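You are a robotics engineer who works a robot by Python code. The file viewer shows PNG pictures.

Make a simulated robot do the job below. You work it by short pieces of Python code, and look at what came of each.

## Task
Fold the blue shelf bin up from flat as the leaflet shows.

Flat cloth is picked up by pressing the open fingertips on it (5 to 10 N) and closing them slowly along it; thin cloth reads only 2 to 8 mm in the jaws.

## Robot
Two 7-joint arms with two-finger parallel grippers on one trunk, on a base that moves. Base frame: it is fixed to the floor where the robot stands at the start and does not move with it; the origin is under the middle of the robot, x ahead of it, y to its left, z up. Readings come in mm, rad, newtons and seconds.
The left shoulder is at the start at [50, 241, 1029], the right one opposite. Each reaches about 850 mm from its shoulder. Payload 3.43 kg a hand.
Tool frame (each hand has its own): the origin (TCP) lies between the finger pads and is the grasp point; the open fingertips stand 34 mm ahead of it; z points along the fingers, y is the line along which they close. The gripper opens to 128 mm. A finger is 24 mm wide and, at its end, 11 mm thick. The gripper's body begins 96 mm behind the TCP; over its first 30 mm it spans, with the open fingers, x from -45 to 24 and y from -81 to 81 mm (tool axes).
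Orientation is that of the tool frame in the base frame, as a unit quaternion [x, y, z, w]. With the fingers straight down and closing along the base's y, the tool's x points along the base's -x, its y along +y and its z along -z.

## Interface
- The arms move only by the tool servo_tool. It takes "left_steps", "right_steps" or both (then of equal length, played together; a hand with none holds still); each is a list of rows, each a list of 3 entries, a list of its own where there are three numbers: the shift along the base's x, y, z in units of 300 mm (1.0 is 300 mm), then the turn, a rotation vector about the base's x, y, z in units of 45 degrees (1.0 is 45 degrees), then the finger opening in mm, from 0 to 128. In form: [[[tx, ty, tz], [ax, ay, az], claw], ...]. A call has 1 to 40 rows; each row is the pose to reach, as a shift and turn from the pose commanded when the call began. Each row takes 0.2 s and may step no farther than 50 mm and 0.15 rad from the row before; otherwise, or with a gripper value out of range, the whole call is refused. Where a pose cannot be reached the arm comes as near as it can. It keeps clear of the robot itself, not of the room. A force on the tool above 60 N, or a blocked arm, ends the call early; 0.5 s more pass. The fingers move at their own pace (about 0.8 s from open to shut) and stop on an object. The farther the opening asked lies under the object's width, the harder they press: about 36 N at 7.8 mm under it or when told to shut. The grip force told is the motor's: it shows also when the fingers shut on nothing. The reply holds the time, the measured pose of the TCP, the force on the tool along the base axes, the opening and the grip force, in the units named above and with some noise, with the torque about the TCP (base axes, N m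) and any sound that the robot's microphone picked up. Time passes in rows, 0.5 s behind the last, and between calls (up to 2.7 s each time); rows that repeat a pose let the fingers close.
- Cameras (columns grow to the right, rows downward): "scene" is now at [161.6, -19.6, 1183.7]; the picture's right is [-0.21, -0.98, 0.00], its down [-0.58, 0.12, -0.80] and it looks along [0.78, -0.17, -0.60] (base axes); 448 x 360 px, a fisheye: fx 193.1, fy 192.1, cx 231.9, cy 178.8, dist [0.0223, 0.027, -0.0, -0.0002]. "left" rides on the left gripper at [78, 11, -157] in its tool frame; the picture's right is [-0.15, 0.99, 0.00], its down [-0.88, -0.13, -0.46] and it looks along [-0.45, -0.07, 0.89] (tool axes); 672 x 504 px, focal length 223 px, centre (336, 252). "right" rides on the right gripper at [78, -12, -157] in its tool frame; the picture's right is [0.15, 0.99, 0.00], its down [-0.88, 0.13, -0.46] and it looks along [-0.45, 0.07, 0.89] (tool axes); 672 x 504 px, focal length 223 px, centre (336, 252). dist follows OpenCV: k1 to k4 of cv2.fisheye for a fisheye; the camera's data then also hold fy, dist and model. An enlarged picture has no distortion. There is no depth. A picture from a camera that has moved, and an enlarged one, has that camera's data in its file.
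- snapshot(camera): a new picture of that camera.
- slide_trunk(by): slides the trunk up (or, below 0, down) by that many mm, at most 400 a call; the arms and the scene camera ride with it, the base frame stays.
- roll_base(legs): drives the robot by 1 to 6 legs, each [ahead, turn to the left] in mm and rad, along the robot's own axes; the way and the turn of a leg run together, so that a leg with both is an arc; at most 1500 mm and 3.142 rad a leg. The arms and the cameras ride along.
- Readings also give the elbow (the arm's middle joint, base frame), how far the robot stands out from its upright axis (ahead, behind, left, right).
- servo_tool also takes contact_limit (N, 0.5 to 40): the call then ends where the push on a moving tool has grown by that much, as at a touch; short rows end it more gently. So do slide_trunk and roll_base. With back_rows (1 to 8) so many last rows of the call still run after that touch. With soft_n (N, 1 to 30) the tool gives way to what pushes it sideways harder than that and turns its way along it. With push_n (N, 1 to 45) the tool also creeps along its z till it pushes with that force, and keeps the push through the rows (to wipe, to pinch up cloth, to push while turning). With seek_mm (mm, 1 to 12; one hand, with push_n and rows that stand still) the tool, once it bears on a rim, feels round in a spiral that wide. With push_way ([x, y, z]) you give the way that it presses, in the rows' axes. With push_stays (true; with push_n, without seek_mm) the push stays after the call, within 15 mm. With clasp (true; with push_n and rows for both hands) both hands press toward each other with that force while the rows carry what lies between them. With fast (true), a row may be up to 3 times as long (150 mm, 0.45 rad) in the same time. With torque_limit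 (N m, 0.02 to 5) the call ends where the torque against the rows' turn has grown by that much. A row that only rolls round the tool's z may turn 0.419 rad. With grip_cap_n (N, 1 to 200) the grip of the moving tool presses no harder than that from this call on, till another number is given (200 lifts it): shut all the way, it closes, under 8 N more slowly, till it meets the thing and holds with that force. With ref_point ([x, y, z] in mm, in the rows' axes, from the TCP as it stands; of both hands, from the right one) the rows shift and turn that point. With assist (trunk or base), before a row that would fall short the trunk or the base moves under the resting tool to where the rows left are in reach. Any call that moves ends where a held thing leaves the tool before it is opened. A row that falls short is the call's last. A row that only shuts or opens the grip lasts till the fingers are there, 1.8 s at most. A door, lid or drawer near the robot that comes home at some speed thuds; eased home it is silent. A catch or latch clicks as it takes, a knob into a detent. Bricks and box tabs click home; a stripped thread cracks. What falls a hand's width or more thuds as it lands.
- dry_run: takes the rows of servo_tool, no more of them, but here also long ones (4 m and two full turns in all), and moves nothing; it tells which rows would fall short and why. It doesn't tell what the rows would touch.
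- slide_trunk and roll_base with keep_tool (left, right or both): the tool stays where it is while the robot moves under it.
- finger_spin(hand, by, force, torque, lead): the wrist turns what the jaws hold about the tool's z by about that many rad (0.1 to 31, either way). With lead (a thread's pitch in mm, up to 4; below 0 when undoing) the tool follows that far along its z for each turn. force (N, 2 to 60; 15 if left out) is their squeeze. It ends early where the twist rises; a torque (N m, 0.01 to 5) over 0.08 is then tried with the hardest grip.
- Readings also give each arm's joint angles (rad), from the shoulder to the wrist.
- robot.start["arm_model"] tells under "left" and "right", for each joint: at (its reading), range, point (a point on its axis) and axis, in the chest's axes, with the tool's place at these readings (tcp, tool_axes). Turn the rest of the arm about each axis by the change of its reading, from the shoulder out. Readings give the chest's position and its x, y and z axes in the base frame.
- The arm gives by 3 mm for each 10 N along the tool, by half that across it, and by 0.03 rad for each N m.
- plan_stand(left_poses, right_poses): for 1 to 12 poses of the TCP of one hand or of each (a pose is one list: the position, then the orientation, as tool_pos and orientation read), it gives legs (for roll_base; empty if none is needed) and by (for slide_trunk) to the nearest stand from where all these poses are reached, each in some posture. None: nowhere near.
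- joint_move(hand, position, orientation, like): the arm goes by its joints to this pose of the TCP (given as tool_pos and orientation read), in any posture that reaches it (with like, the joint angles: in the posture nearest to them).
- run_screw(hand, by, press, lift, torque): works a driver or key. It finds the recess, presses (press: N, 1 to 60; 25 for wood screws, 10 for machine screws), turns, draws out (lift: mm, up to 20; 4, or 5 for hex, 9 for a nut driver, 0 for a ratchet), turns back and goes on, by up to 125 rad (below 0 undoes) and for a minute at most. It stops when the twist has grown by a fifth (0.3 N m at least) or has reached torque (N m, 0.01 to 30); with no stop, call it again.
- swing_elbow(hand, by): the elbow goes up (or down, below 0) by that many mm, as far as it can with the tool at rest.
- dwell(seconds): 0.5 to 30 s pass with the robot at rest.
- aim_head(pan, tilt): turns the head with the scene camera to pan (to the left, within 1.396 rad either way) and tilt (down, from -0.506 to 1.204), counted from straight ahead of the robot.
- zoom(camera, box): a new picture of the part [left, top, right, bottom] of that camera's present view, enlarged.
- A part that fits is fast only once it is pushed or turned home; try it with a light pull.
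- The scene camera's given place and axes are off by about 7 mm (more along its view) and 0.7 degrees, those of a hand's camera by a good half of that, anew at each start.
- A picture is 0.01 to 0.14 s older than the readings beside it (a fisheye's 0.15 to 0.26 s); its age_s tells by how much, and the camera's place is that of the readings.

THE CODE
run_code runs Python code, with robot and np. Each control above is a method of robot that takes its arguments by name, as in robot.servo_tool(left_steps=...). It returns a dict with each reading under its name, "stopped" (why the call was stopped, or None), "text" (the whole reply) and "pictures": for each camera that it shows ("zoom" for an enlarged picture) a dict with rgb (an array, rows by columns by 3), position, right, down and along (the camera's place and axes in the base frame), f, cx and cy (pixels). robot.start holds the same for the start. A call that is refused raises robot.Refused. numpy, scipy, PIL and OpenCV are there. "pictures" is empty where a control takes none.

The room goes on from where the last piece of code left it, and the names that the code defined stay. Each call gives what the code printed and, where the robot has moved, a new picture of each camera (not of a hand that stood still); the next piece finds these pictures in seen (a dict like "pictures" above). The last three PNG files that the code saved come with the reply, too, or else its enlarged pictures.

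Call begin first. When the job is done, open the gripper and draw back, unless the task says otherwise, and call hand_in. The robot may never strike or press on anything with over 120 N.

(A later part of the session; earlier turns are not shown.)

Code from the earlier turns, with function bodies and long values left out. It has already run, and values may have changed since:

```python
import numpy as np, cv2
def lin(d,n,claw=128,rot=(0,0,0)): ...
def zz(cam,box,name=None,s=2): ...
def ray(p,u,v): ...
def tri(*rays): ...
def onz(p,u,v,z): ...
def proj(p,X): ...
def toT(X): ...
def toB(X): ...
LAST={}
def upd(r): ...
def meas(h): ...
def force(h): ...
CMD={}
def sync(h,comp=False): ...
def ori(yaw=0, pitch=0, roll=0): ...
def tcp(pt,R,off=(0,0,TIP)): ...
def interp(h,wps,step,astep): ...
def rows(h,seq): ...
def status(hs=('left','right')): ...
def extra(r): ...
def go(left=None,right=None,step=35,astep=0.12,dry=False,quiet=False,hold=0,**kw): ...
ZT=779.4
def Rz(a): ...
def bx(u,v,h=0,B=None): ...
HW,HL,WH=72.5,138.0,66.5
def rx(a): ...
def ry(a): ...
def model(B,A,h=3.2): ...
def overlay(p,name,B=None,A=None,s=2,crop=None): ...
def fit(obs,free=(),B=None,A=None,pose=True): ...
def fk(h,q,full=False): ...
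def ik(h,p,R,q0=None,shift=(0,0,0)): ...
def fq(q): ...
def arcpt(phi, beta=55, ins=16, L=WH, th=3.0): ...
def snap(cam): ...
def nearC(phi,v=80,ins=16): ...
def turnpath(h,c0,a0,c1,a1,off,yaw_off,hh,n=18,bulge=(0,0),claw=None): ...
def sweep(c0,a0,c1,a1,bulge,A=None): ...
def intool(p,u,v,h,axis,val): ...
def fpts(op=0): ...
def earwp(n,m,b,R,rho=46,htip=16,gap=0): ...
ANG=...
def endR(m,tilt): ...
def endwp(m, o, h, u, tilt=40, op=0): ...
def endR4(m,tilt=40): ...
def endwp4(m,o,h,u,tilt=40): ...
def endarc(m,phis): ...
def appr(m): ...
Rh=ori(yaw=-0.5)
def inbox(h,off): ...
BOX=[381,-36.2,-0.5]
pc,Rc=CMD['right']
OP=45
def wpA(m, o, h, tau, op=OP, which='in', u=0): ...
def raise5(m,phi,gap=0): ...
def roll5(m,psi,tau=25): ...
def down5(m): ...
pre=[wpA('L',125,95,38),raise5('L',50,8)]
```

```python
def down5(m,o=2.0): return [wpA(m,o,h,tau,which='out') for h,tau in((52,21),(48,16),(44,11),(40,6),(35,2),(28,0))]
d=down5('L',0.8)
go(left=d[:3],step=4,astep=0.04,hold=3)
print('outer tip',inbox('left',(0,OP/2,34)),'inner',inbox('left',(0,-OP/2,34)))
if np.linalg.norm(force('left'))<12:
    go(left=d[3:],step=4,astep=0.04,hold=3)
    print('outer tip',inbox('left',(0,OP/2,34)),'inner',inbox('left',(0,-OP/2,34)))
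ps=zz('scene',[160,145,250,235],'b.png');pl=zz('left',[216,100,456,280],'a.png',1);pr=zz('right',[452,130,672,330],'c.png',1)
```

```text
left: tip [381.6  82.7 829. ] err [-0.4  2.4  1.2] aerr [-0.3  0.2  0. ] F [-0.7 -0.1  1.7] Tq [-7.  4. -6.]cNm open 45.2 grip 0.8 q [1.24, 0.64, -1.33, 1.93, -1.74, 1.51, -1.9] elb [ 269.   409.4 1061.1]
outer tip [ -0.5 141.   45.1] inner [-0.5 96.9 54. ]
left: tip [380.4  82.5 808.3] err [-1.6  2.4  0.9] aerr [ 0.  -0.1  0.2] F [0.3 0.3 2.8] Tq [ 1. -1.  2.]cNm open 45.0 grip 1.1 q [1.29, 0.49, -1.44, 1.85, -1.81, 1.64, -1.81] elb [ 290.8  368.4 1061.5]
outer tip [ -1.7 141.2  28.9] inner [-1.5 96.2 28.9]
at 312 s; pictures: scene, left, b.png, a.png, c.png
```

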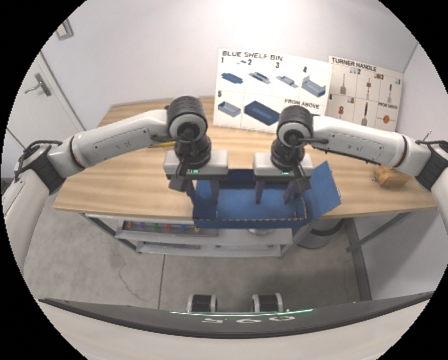

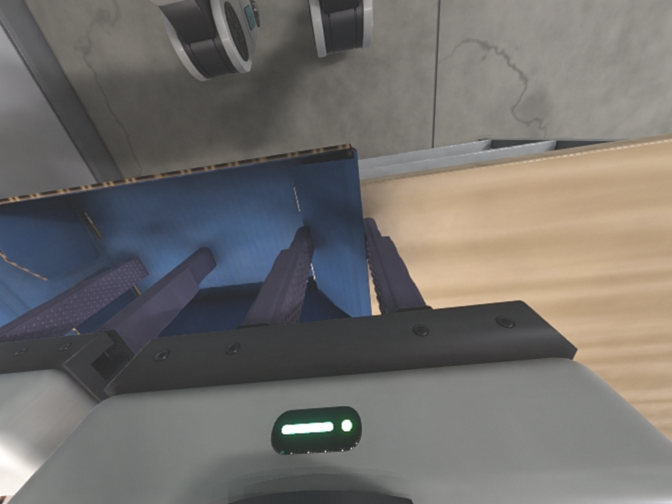

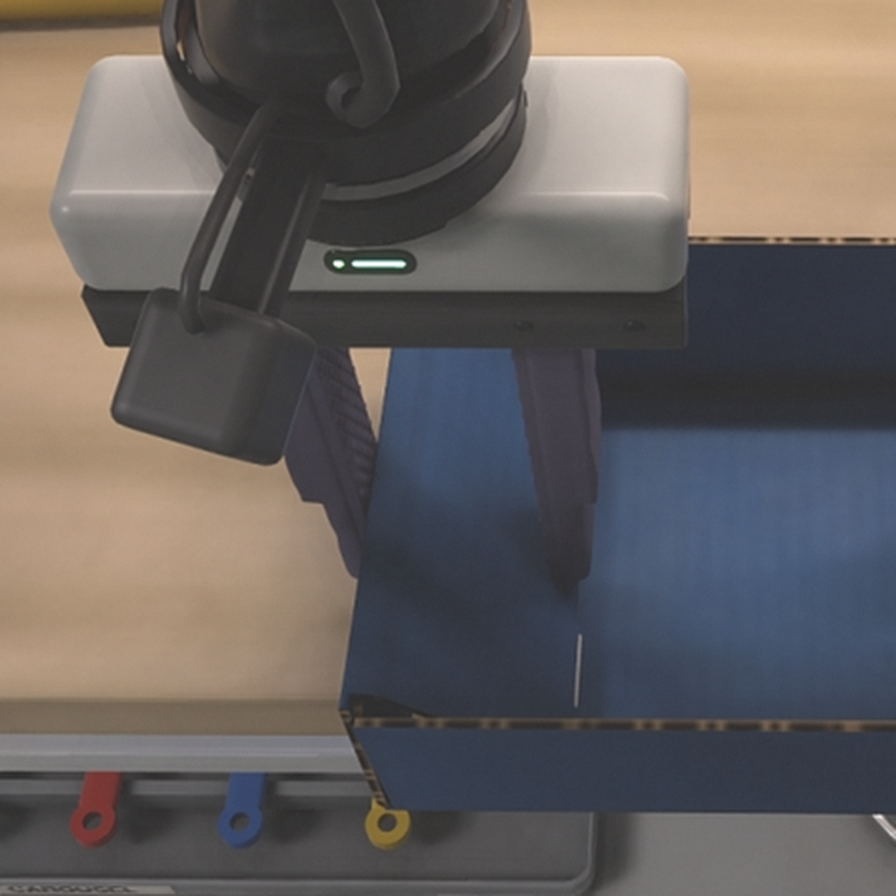

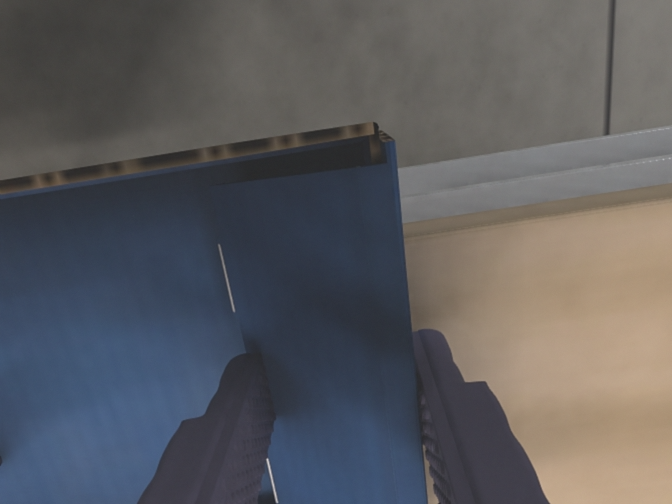

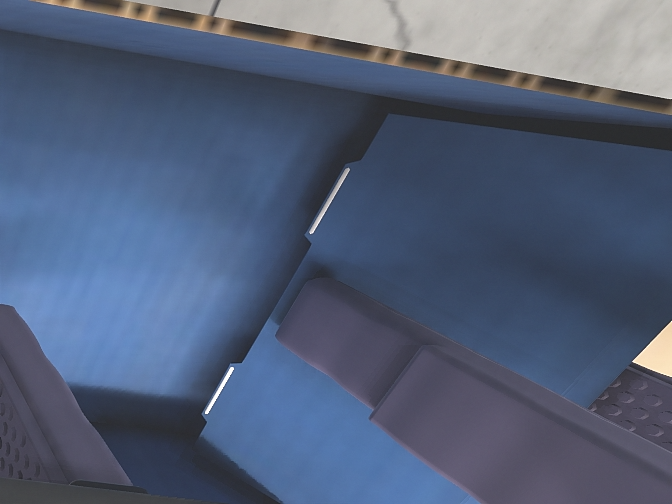

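```python
def pinch(m,op,h,o):
    hand='left' if m=='L' else 'right';t=1 if m=='L' else -1
    r=go(**{hand:[wpA(m,o,h,0,op,'out')]},hold=3,quiet=True)
    a=LAST[hand+'_opening']
    print(op,'open',a,'grip',LAST[hand+'_grip_force'],'F',force(hand),'outer',inbox(hand,(0,t*a/2,34)),'inner v',round(inbox(hand,(0,-t*a/2,34))[1],1))
for op,h in((40,26),(35,23),(30,21),(26,19),(22,18)): pinch('L',op,h,0.3)
pr=zz('right',[452,130,672,330],'c.png',2)
```

```text
40 open 39.8 grip 1.8 F [0.1 1.3 2.9] outer [ -1.7 139.8  25.5] inner v 100.0
35 open 35.9 grip 2.3 F [0.1 2.2 4.3] outer [ -1.6 139.5  23.7] inner v 103.6
30 open 29.9 grip 3.6 F [-0.2  2.9  0.7] outer [ -1.2 140.7  21.7] inner v 110.8
  >> stopped in row 4 (left hand): the held thing left the tool; the commanded pose is now the measured one
STOPPED stopped in row 4 (left hand): the held thing left the tool; the commanded pose is now the measured one
26 open 40.2 grip 0.2 F [-0.  -0.4  0.5] outer [  0.3 147.   22. ] inner v 106.8
22 open 24.8 grip 14.2 F [-0.8  3.4  8.7] outer [  0.9 139.3  20.9] inner v 114.5
at 319 s; pictures: scene, left, c.png
```

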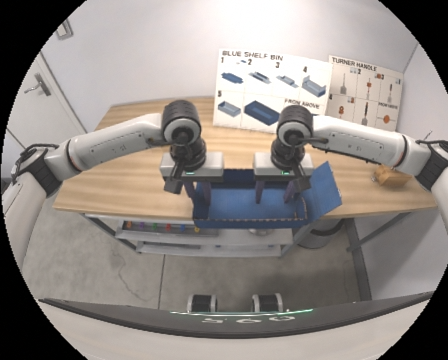

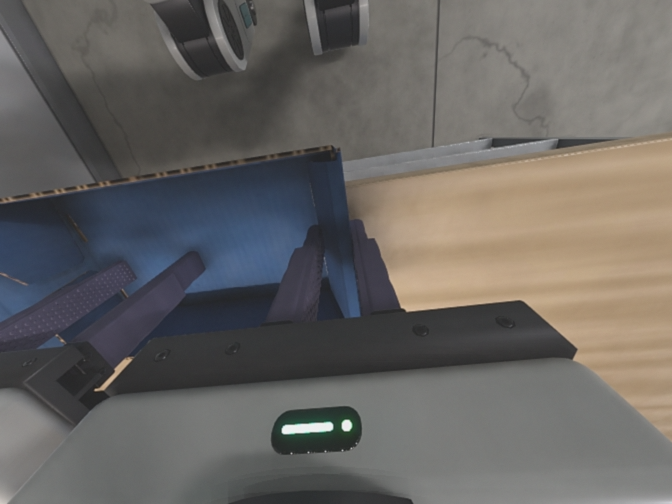

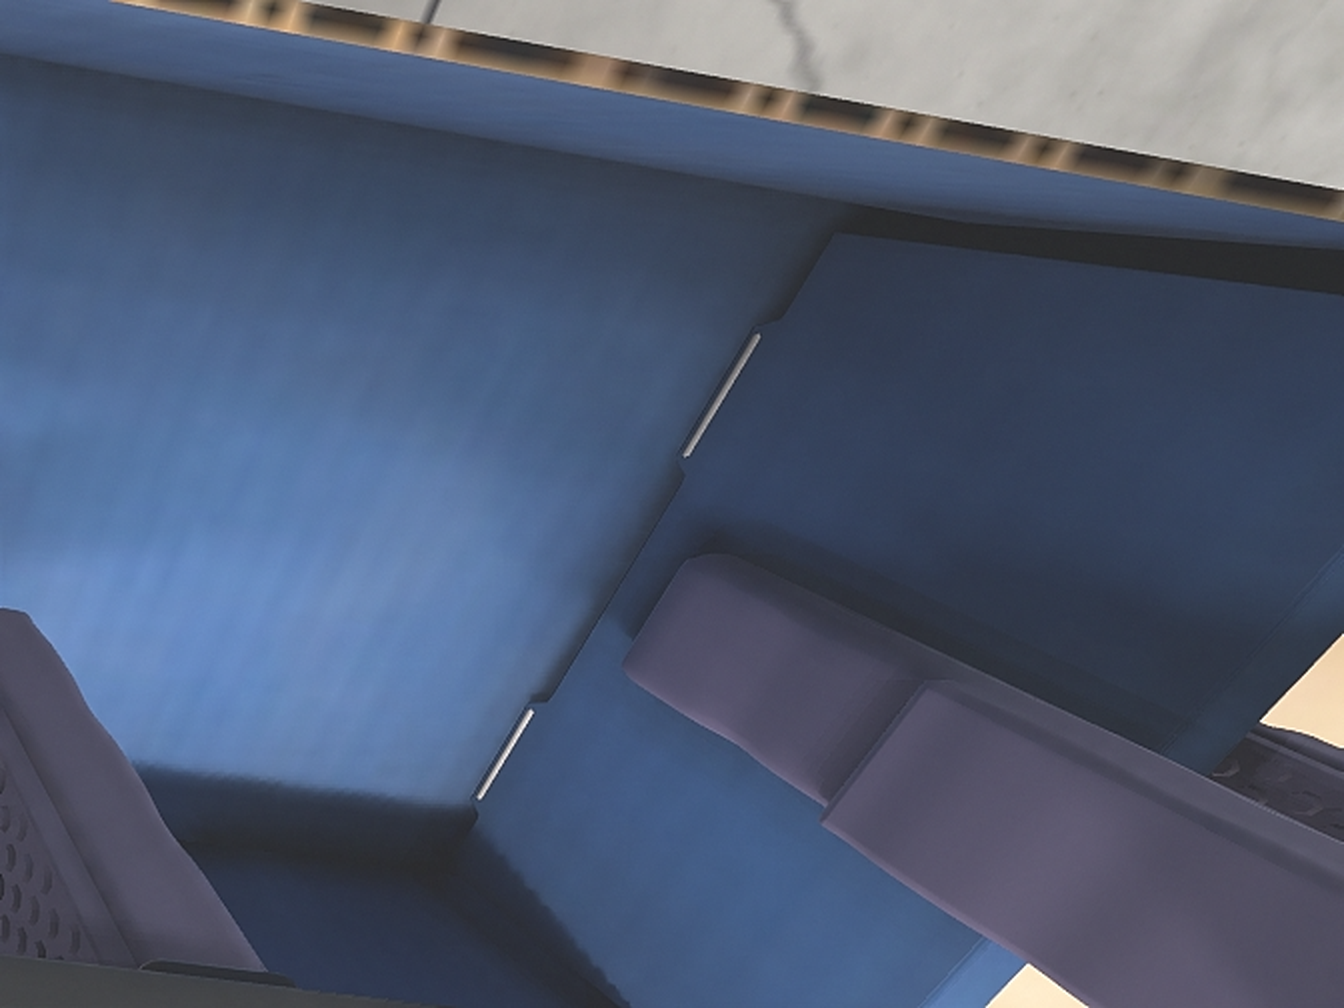

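```python
pinch('L',17,23,0.3)
pr=zz('right',[452,130,672,330],'c.png',2)
```

```text
17 open 20.2 grip 19.8 F [-0.5  0.2  1.4] outer [  0.8 138.6  21.7] inner v 118.4
at 320 s; pictures: scene, left, c.png
```

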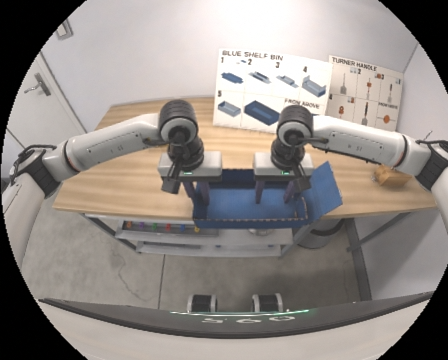

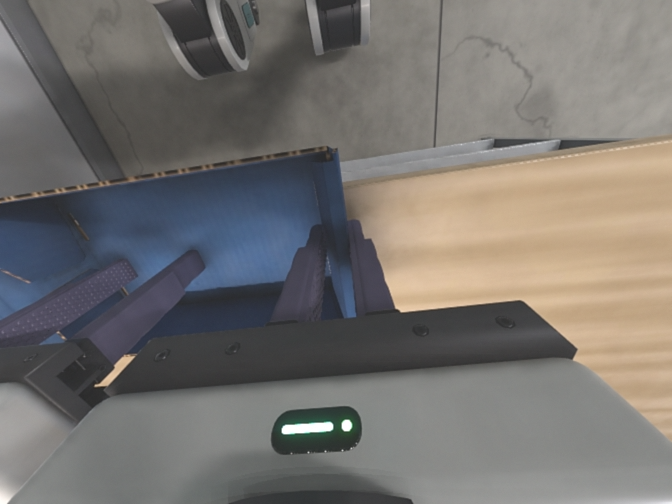

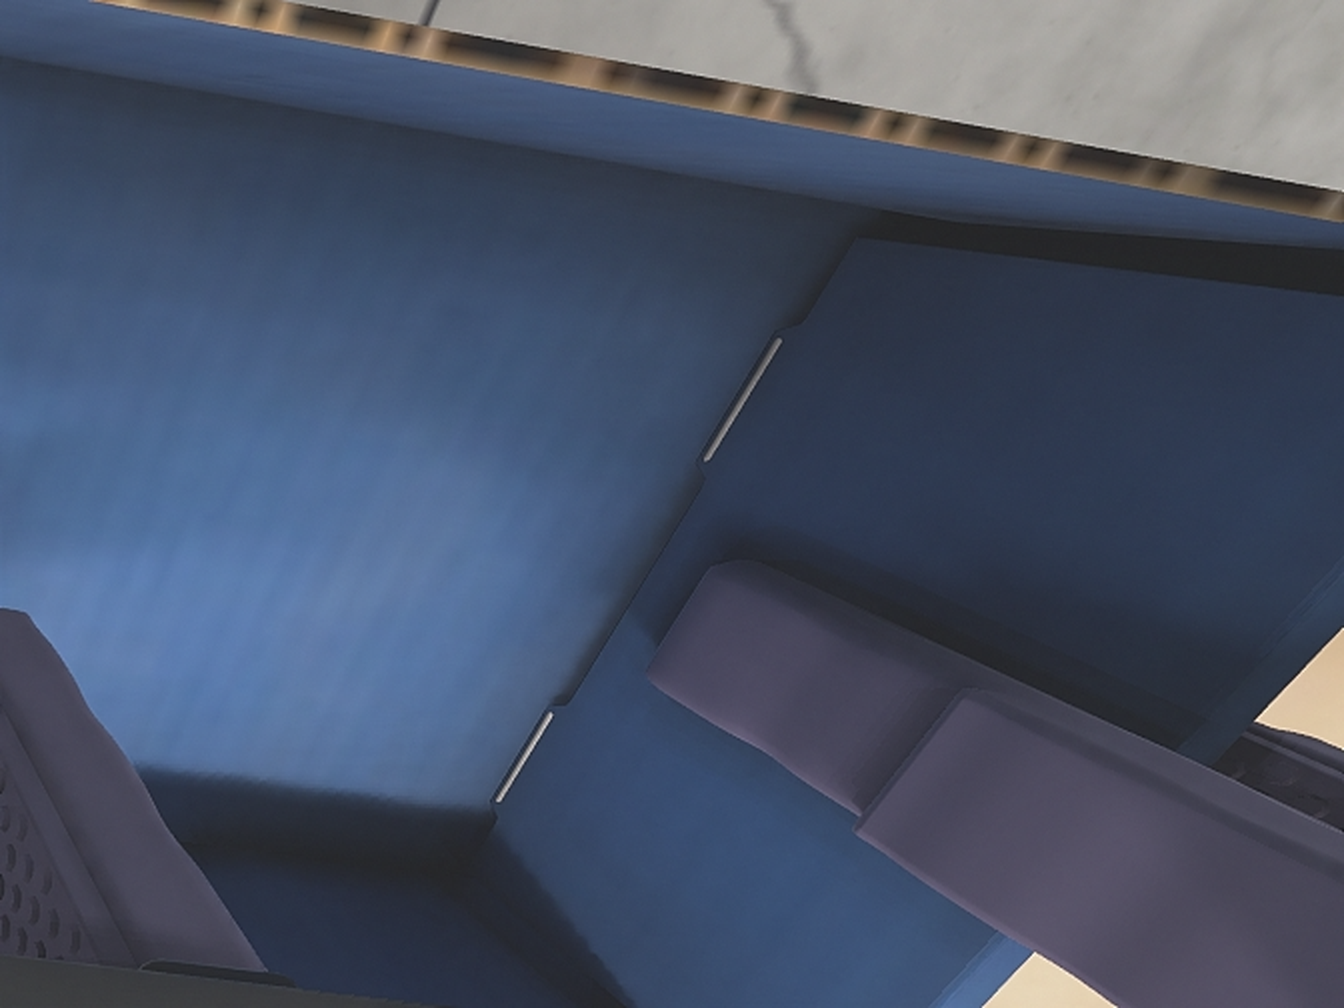

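```python
pinch('L',10,23,1.0)
pr=zz('right',[452,130,672,330],'c.png',2)
```

```text
10 open 14.7 grip 19.4 F [ 0.6 -3.6  4.2] outer [  0.  139.5  23.5] inner v 124.8
at 321 s; pictures: scene, left, c.png
```

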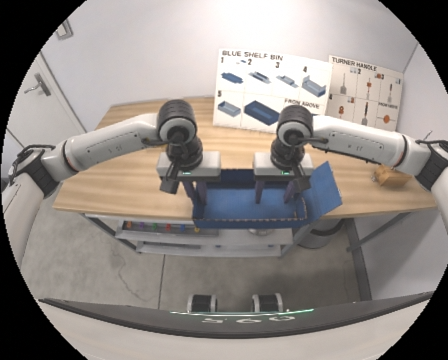

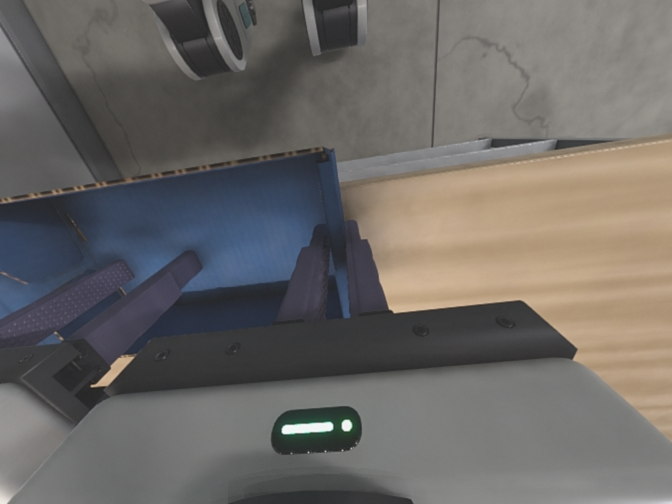

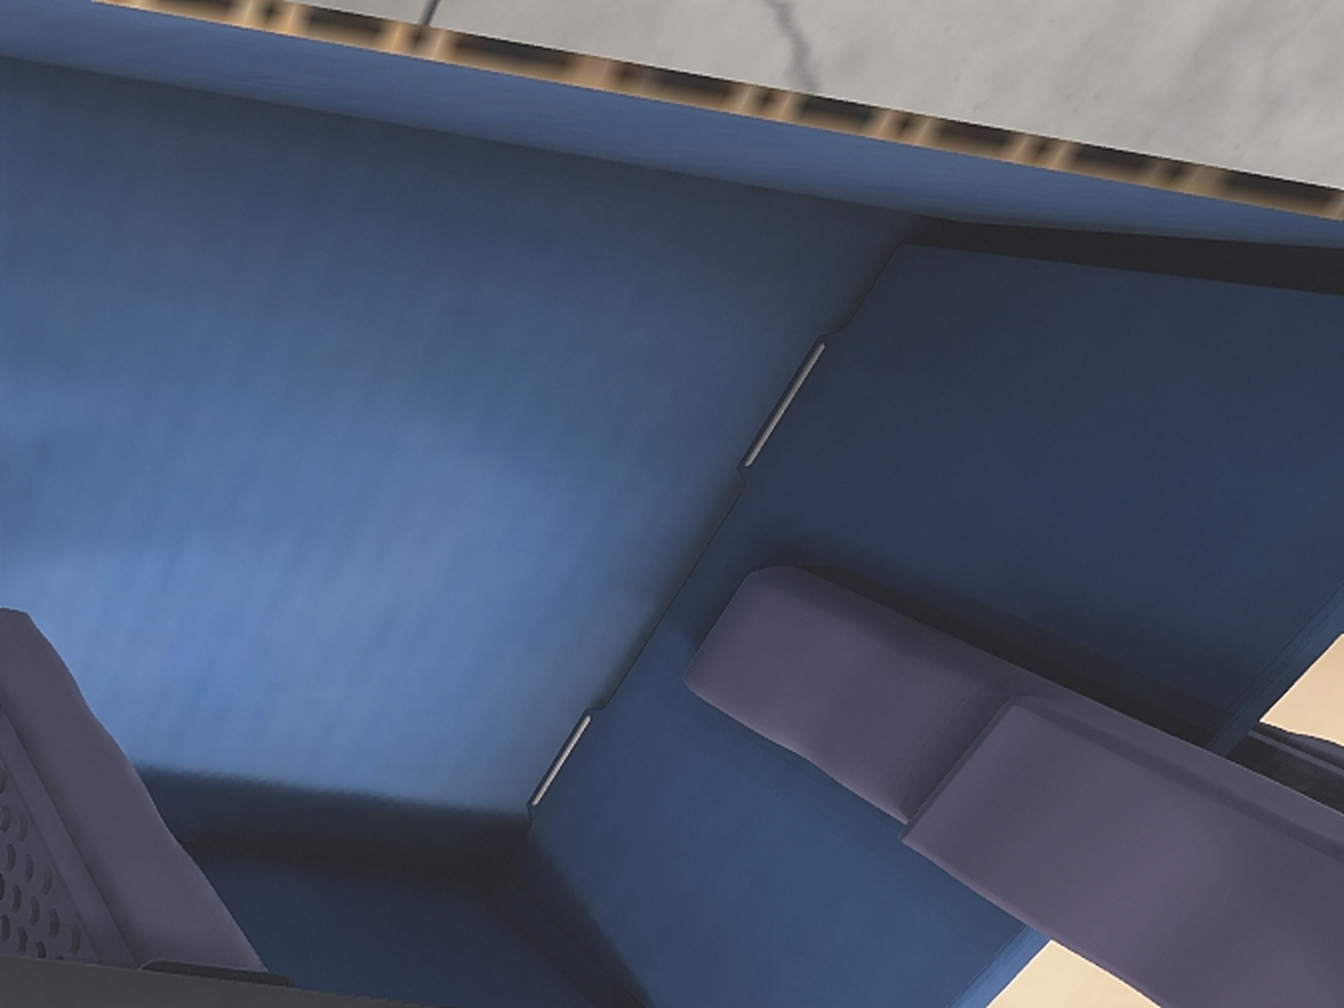

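```python
pinch('L',4,22,-2.0)
upd(robot.dwell(seconds=0.8));extra(LAST);status(['left'])
pr=zz('right',[452,130,672,330],'c.png',2)
```

```text
4 open 8.5 grip 23.5 F [ 0.6 -0.3  6.1] outer [  0.4 138.8  23.7] inner v 130.3
left: tip [382.6  98.4 803.1] err [0.2 0.6 1.7] aerr [-0.1 -0.2  0.1] F [-0.5 -0.9  5.3] Tq [-2.  3.  0.]cNm open 8.5 grip 24.0 q [1.28, 0.54, -1.44, 1.88, -1.82, 1.62, -1.83] elb [ 288.   383.9 1062.3]
at 323 s; pictures: scene, left, c.png
```

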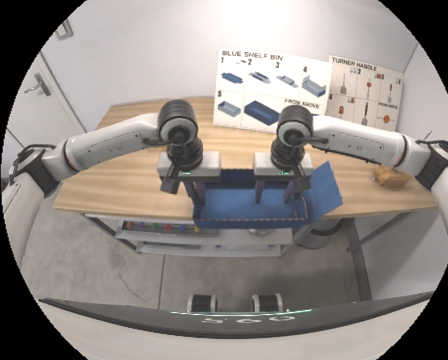

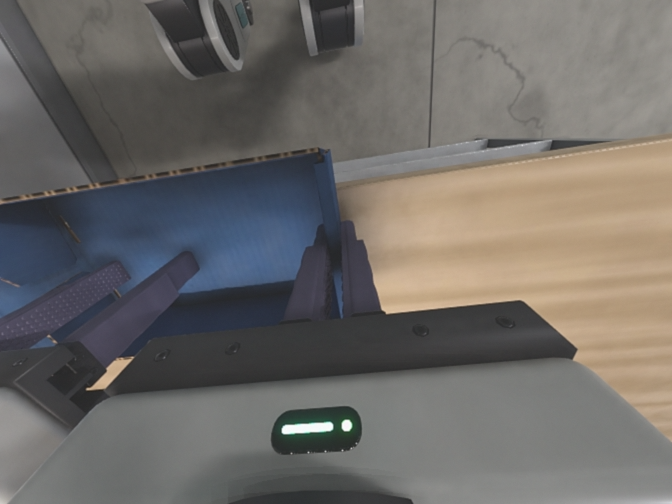

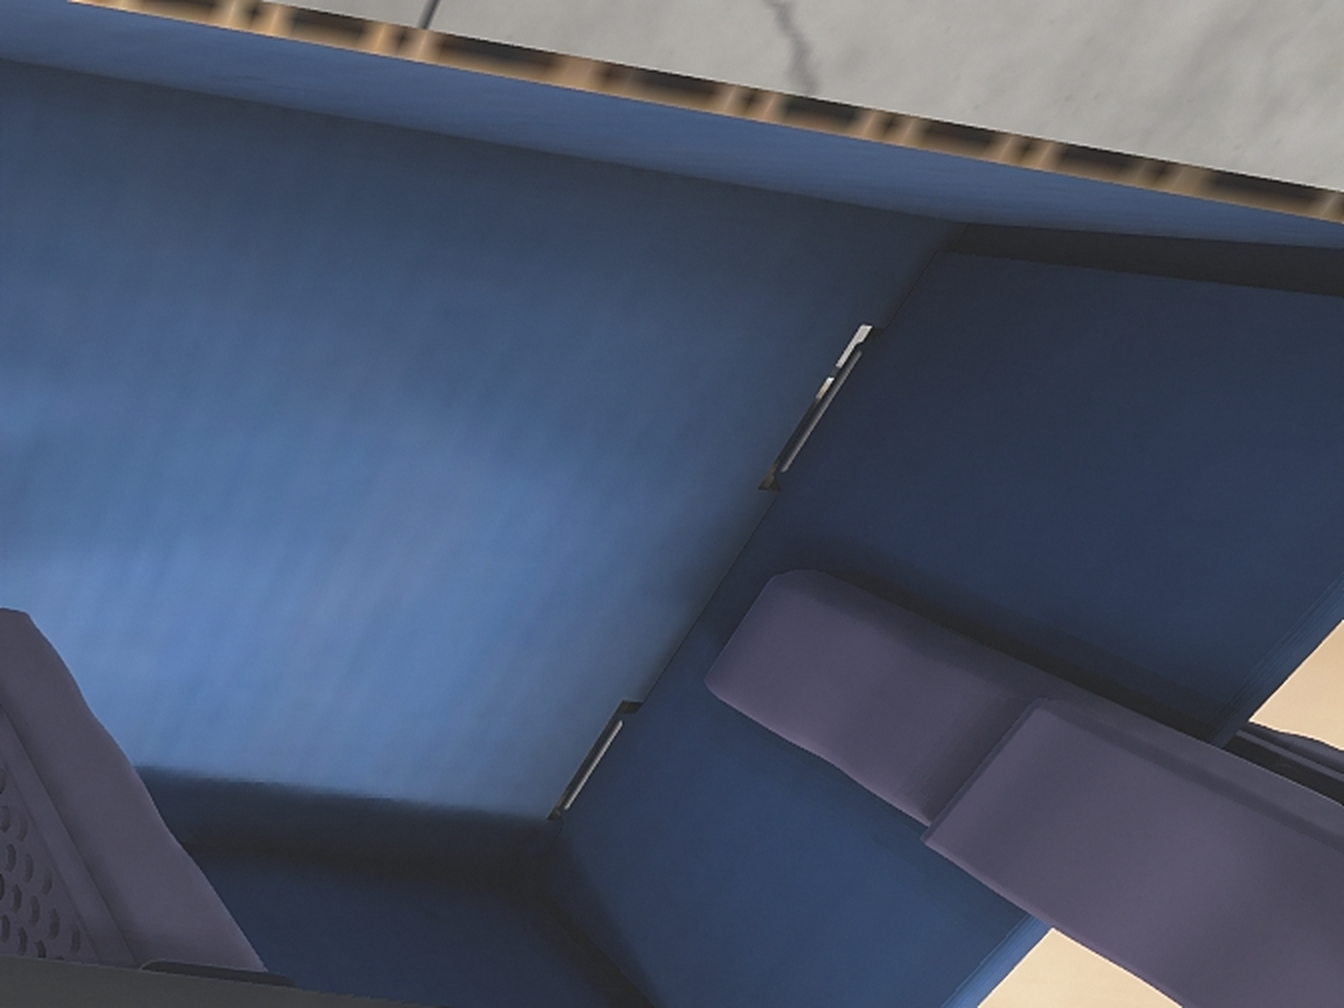

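```python
print([ (k,v) for k,v in LAST.items() if not k.startswith(('left','right','text'))]);print([k for k in LAST if k.startswith('left')])
pc,Rc=CMD['left']
r=go(left=[(pc+[0,0,1.5],Rc,22)],hold=4);print(r['text'][-300:])
pr=zz('right',[452,130,672,330],'c.png',2);pl=zz('left',[236,110,436,260],'a.png',1)
```

```text
[('stopped', None), ('time_s', 322.8), ('trunk travel left (down, up)', [-310.0, 91.0]), ('robot x, y, heading', [215.1, -42.5, -0.202]), ('stands out', [471.0, 280.0, 443.0, 439.0]), ('chest position', [215.9, -42.9, 1138.5]), ('chest axes', [[0.9795, -0.2013, 0.0007], [0.2013, 0.9795, 0.0001], [-0.0007, 0.0001, 1.0]]), ('head pan, tilt', [0.002, 0.948]), ('stopped in row 20 (left hand)', "the force on the tool changed by as much as was asked; the commanded pose now lies on the row's line, as far along as the tool got"), ('stopped in row 8 (right hand)', "the force on the tool changed by as much as was asked; the commanded pose now lies on the row's line, as far along as the tool got"), ('stopped in row 4 (left hand)', 'the held thing left the tool; the commanded pose is now the measured one')]
['left_tool_pos', 'left_orientation', 'left_force', 'left_mean force', 'left_ft_torque', 'left_opening', 'left_grip_force', 'left_joint angles', 'left_elbow', "left joints allow a turn about the tool's z of"]
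  >> heard: click, click
left: tip [380.7  97.7 801.4] err [-1.4 -0.1 -1.5] aerr [0.1 0.  0.1] F [-0.3 -0.1 -0.3] Tq [ 3. -4.  3.]cNm open 21.8 grip 0.2 q [1.28, 0.54, -1.44, 1.88, -1.82, 1.62, -1.83] elb [ 288.   383.9 1062.3]
el left (down, up): [-310.0, 91.0]
robot x, y, heading: [215.1, -42.5, -0.202]
stands out: [471.0, 280.0, 442.0, 439.0]
chest position: [216.2, -42.8, 1138.5]
chest axes: [[0.9795, -0.2013, 0.0004], [0.2013, 0.9795, -0.0001], [-0.0003, 0.0001, 1.0]]
head pan, tilt: [0.002, 0.948]
heard: click, click
at 325 s; pictures: scene, left, c.png, a.png
```

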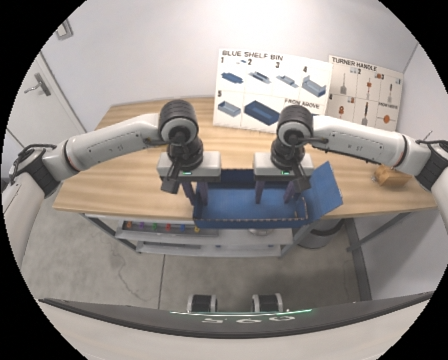

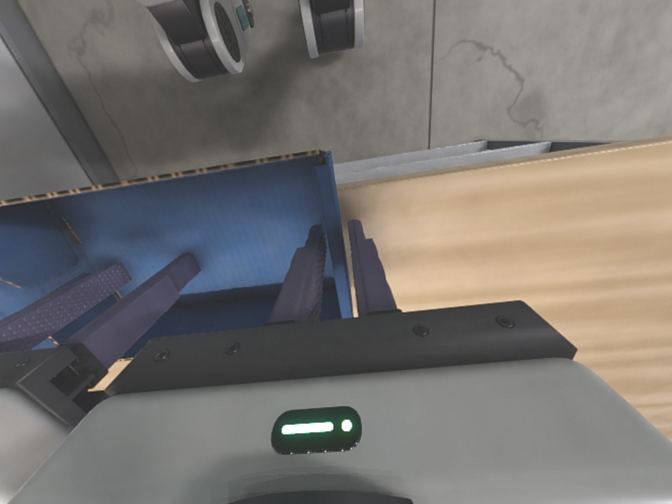

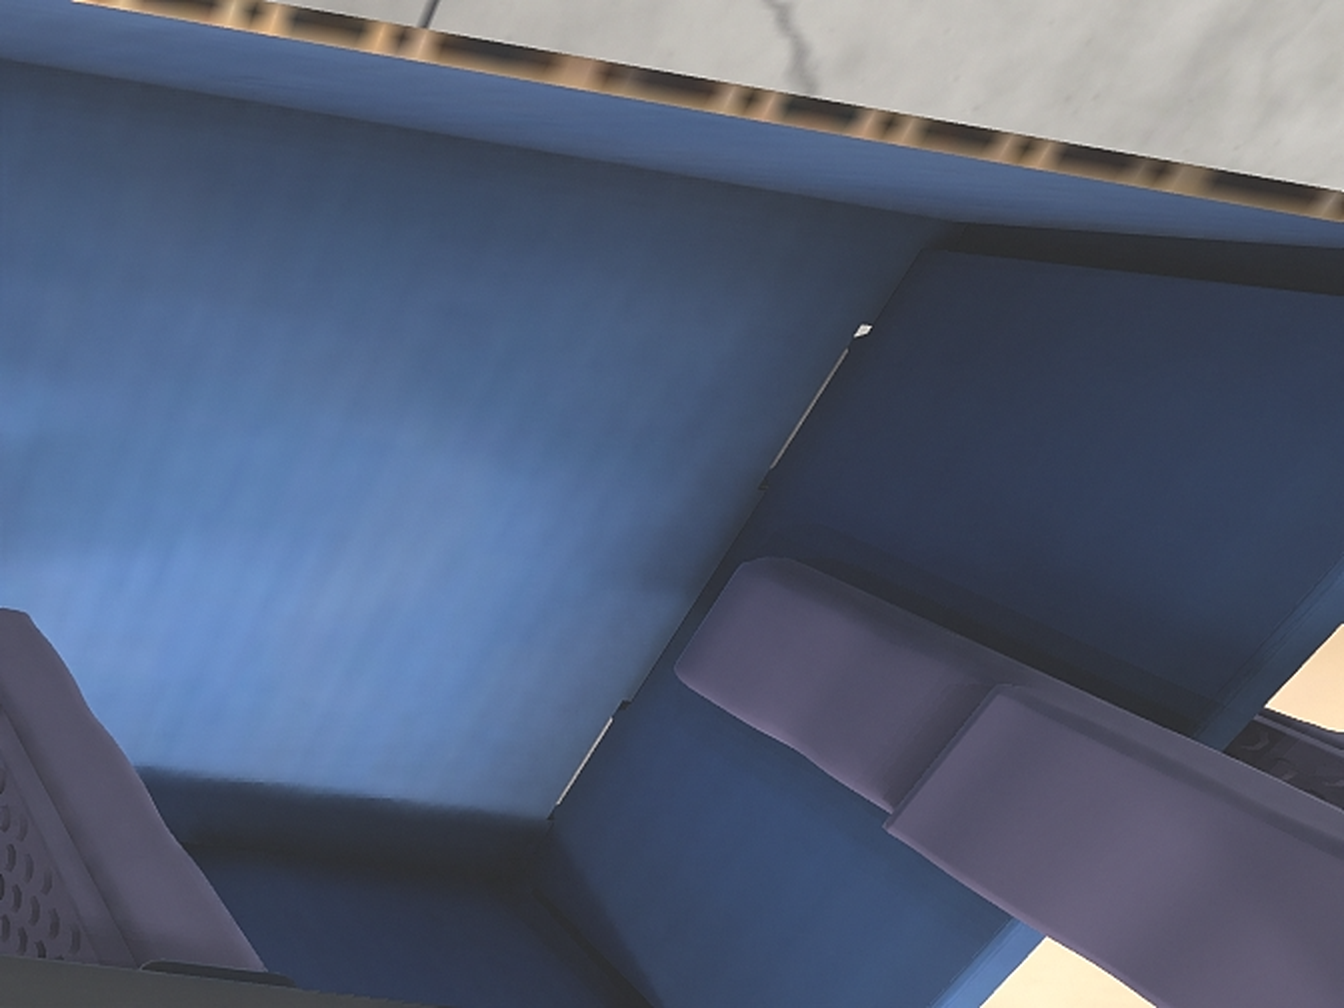

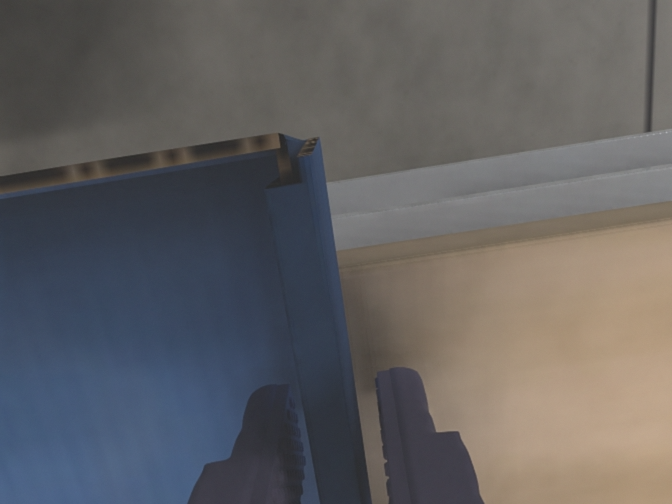

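```python
ANG.update(dL=88,sL=88,fL=92,eNL=90,eFL=90)
pc,Rc=CMD['left']
go(left=[(pc,Rc,36)],hold=2,quiet=True)
go(left=[(pc+[0,0,80],Rc,36)],step=12,quiet=True)
pc,Rc=CMD['right']
go(right=[(pc+[0,0,22],Rc)],step=7,quiet=True)
go(right=[(tcp(bx(10,-66,165),Rh),Rh,OP)],step=20,hold=1)
BOX=[381,-37.2,-0.5]
pre=[wpA('R',115,160,20),wpA('R',120,105,35),raise5('R',50,8)]
r=go(right=pre+[raise5('R',x) for x in (60,75,90)]+[roll5('R',x) for x in (20,45,70,90)]+down5('R')+[wpA('R',2,20,0,10,'out')],dry=True)
```

```text
right: tip [ 393.  -101.4  955.3] err [ 2.5  0.9 10.9] aerr [-0.1 -0.2 -0. ] F [-0.9  0.2  0.5] Tq [3. 3. 2.]cNm open 45.6 grip 0.2 q [1.65, 0.53, -1.4, 1.82, -1.46, 1.76, -1.82] elb [ 300.  -383.  1168.4]
every row is in reach
at 330 s; pictures: scene, right, left
```

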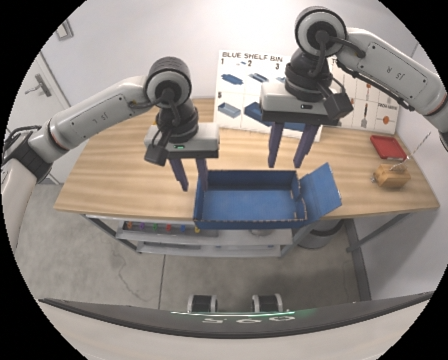

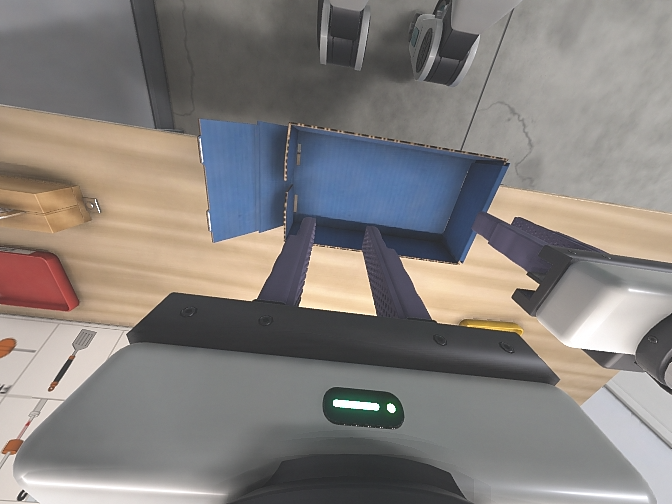

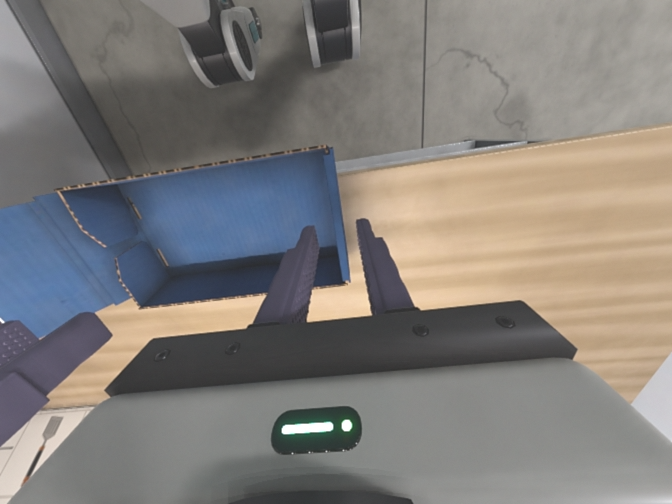

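```python
upd(robot.dwell(seconds=0.5));sync('right');sync('left')
go(right=pre[:2],step=20,hold=1)
go(left=[(tcp(bx(15,62,102),Rh),Rh,70)],step=15,hold=2,quiet=True)
go(left=[(tcp(bx(15,62,14),Rh),Rh,70)],step=12,hold=1)
go(left=[(tcp(bx(15,62,3.4-12),Rh),Rh,70)],step=3,hold=2)
go(right=pre[2:],step=12,hold=1)
BOXs=BOX;BOX=[381,-36.2,-0.5];overlay(snap('left'),'a.png');BOX=BOXs
```

```text
right: tip [ 379.1 -314.5  870.5] err [ 0.5 -0.8 -1. ] aerr [ 0.   0.1 -0.3] F [ 0.1 -0.4 -0.4] Tq [ 0. -1. -4.]cNm open 45.6 grip 0.1 q [1.17, 1.41, -1.28, 1.74, -1.05, 1.3, -2.92] elb [  87.6 -545.8 1121.4]
left: tip [398.1  23.9 793.6] err [ 1.5 -0.8  0.2] aerr [0.1 0.  0.1] F [ 0.3 -0.1  0. ] Tq [1. 0. 3.]cNm open 69.5 grip 0.1 q [1.29, 0.29, -1.49, 1.66, -1.83, 1.59, -1.8] elb [ 312.7  313.5 1065.1]
left: tip [397.6  23.1 782.2] err [ 1.  -1.6 11.4] aerr [ 0.  -0.1  0.2] F [-4.2  5.8 25.5] Tq [ 9. 15.  3.]cNm open 69.6 grip 0.0 q [1.28, 0.29, -1.5, 1.64, -1.85, 1.57, -1.81] elb [ 310.1  309.1 1055.6]
right: tip [ 379.3 -279.7  839.8] err [ 0.3 -0.8  0.5] aerr [ 0.2 -0.2 -0.1] F [ 1.1  0.4 -0.7] Tq [-4. -3.  0.]cNm open 45.6 grip 0.0 q [1.09, 1.36, -1.31, 1.75, -1.04, 1.18, -2.94] elb [  99.1 -540.3 1108.4]
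at 343 s; pictures: scene, right, left, a.png
```

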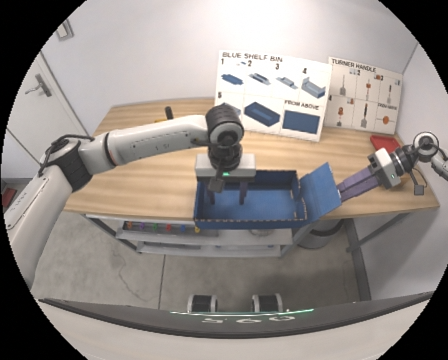

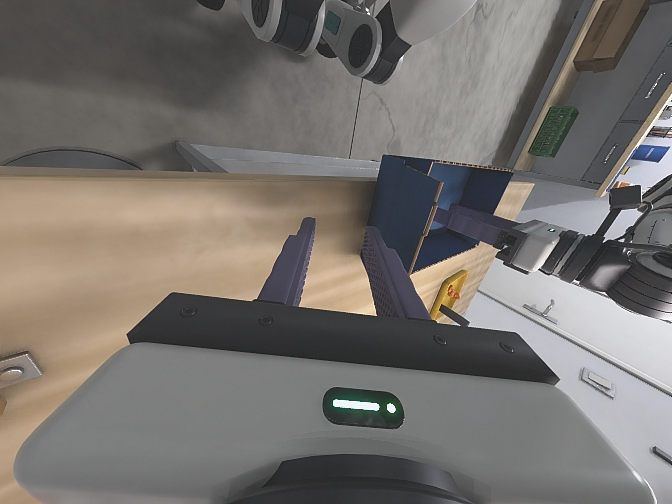

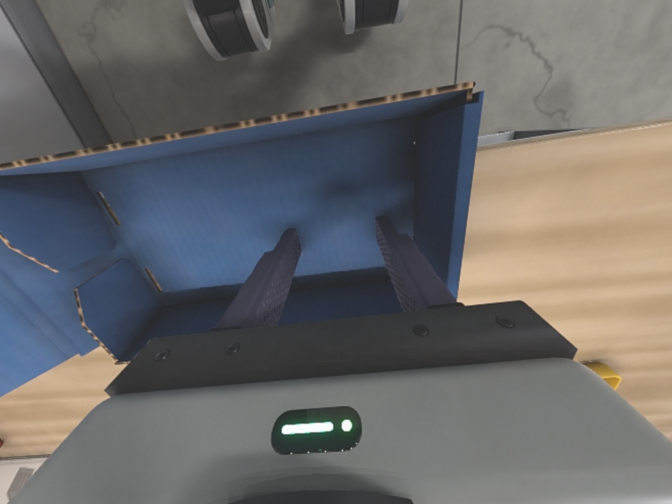

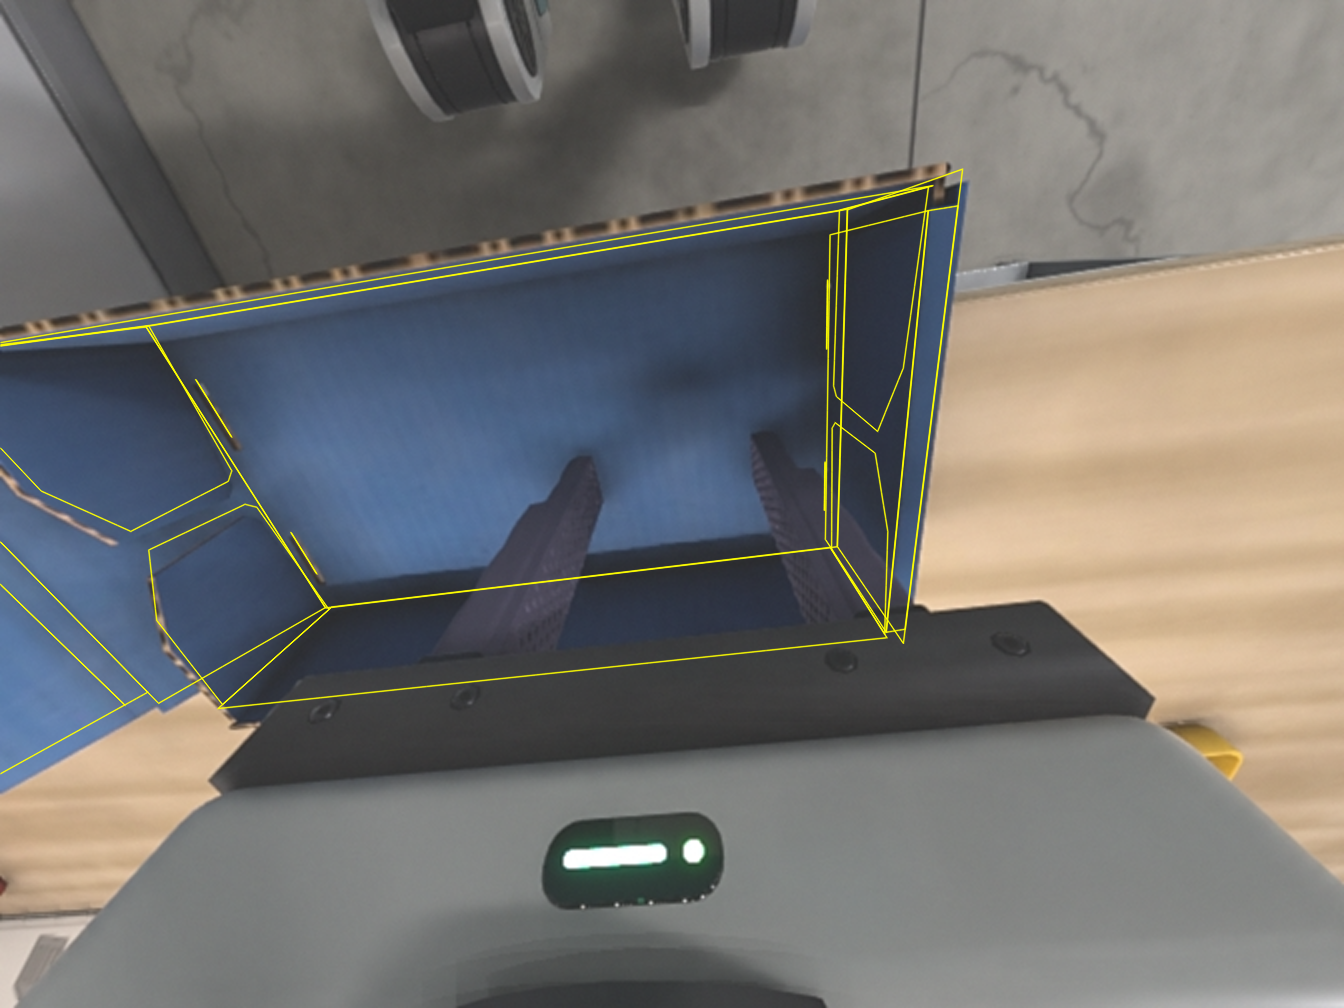

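```python
BOX=[382.5,-36.2,-0.5]
go(right=[raise5('R',x) for x in range(55,91,5)],step=8,hold=3)
go(right=[roll5('R',x) for x in range(5,46,5)],step=5,hold=2)
go(right=[roll5('R',x) for x in range(50,71,5)],step=4,hold=2)
if np.linalg.norm(force('right'))<8:
    go(right=[roll5('R',x) for x in range(75,91,5)],step=4,hold=3)
print('outer tip',inbox('right',(0,-OP/2,34)),'inner',inbox('right',(0,OP/2,34)))
ps=zz('scene',[250,145,340,235],'b.png');pr=zz('right',[236,120,436,270],'a.png',1)
```

```text
right: tip [ 381.  -205.6  882.4] err [-0.1 -0.4  0.4] aerr [ 0.1 -0.3  0.1] F [ 0.4 -0.5 -1.3] Tq [-4. -3. -2.]cNm open 45.5 grip 0.0 q [1.34, 1.18, -1.35, 1.98, -1.34, 1.3, -2.38] elb [ 156.5 -521.1 1114.3]
right: tip [ 382.  -171.7  875. ] err [ 0.5 -0.9  1.4] aerr [ 0.  -0.4  0.1] F [-0.1 -3.5 -0.3] Tq [-5.  5.  0.]cNm open 45.2 grip 0.0 q [1.33, 1.09, -1.36, 2.0, -1.4, 1.27, -2.28] elb [ 175.5 -507.2 1110.8]
right: tip [ 380.2 -159.7  859.3] err [-1.4 -0.8  1.3] aerr [ 0.3 -0.4  0. ] F [ 1.  -0.9  2.6] Tq [ 6.  0. -4.]cNm open 45.3 grip 0.0 q [1.3, 1.06, -1.38, 2.0, -1.44, 1.23, -2.25] elb [ 183.4 -502.4 1101.2]
right: tip [ 381.9 -156.2  847.3] err [ 0.2 -0.3  1.7] aerr [ 0.3 -0.4  0. ] F [ 0.2 -0.3  3.9] Tq [ 3. -5.  0.]cNm open 45.8 grip 2.1 q [1.3, 1.05, -1.42, 1.99, -1.46, 1.19, -2.25] elb [ 187.  -500.2 1099. ]
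outer tip [   0.5 -140.3   58.3] inner [  0.3 -99.6  77.5]
at 353 s; pictures: scene, right, b.png, a.png
```

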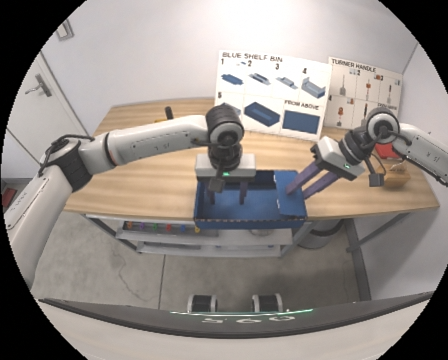

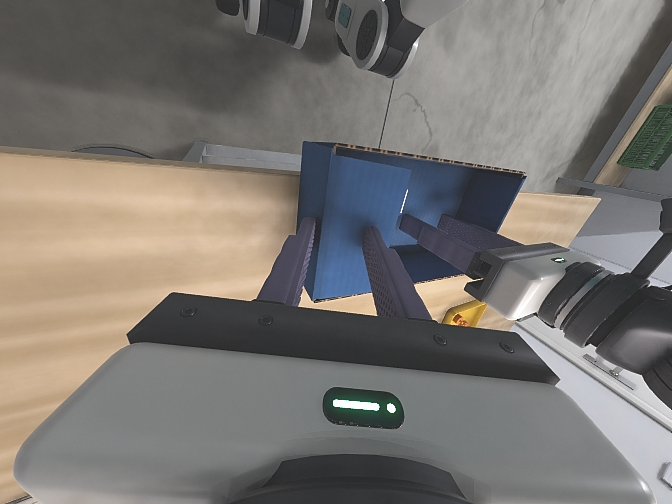

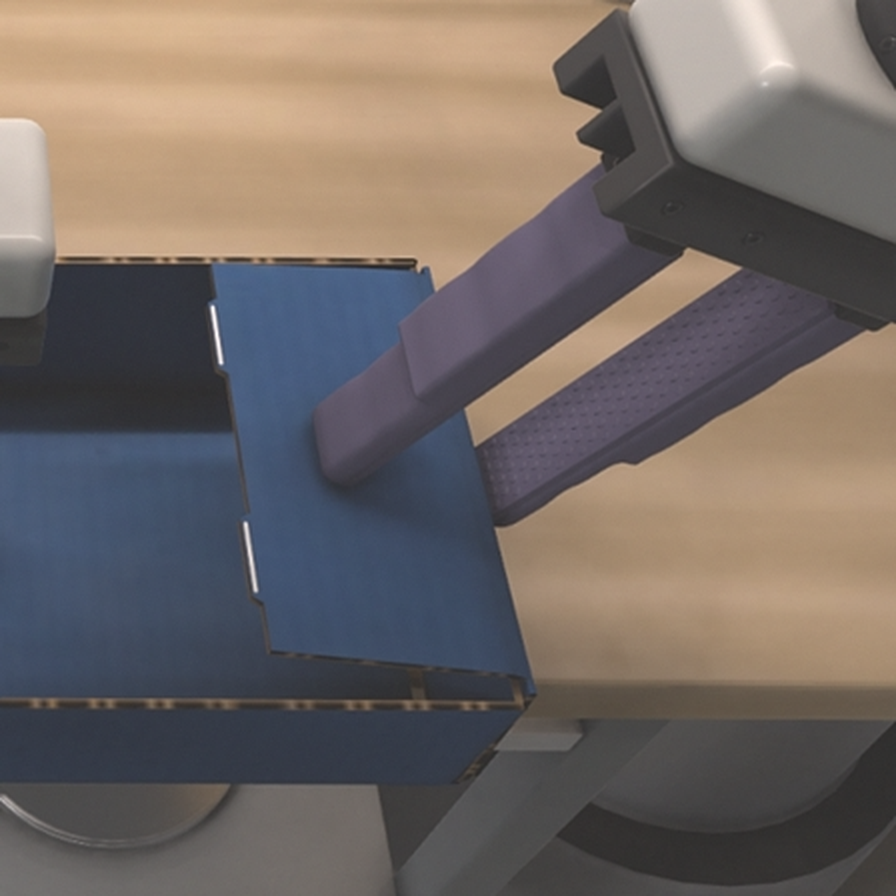

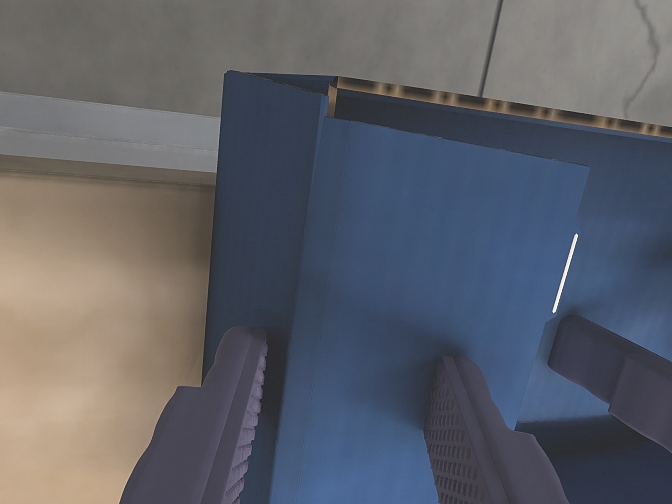

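```python
d=down5('R',2.0)
go(right=d[:3],step=4,astep=0.04,hold=2)
if np.linalg.norm(force('right'))<12:
    go(right=d[3:],step=4,astep=0.04,hold=2)
    print('outer tip',inbox('right',(0,-OP/2,34)))
    if np.linalg.norm(force('right'))<12:
        for op,h in((38,25),(31,22),(24,21)): pinch('R',op,h,1.5)
pl=zz('left',[40,140,260,330],'c.png',2)
```

```text
right: tip [ 381.9 -154.7  828.9] err [ 0.5 -0.6  1.2] aerr [0.1 0.1 0. ] F [-1.4  0.2  0.1] Tq [5. 1. 3.]cNm open 45.8 grip 0.9 q [1.37, 0.87, -1.5, 1.98, -1.63, 1.38, -2.04] elb [ 229.9 -468.1 1102.5]
right: tip [ 381.9 -156.   808.2] err [ 0.3 -2.4  0.8] aerr [ 0.2 -0.1  0.1] F [-0.1 -1.9  0.1] Tq [ 1. -3.  2.]cNm open 43.5 grip 2.6 q [1.4, 0.72, -1.58, 1.94, -1.74, 1.5, -1.91] elb [ 265.1 -430.4 1102.2]
outer tip [   0.4 -142.3   28.7]
38 open 38.5 grip 1.9 F [ 0.7 -1.   0. ] outer [   0.8 -140.5   25.4] inner v -102.0
31 open 34.2 grip 1.0 F [-0.5 -1.   2.6] outer [   1.5 -141.2   22.4] inner v -107.0
24 open 25.8 grip 6.9 F [-0.6 -0.4  3.6] outer [   0.6 -141.9   22.4] inner v -116.1
at 361 s; pictures: scene, right, c.png
```

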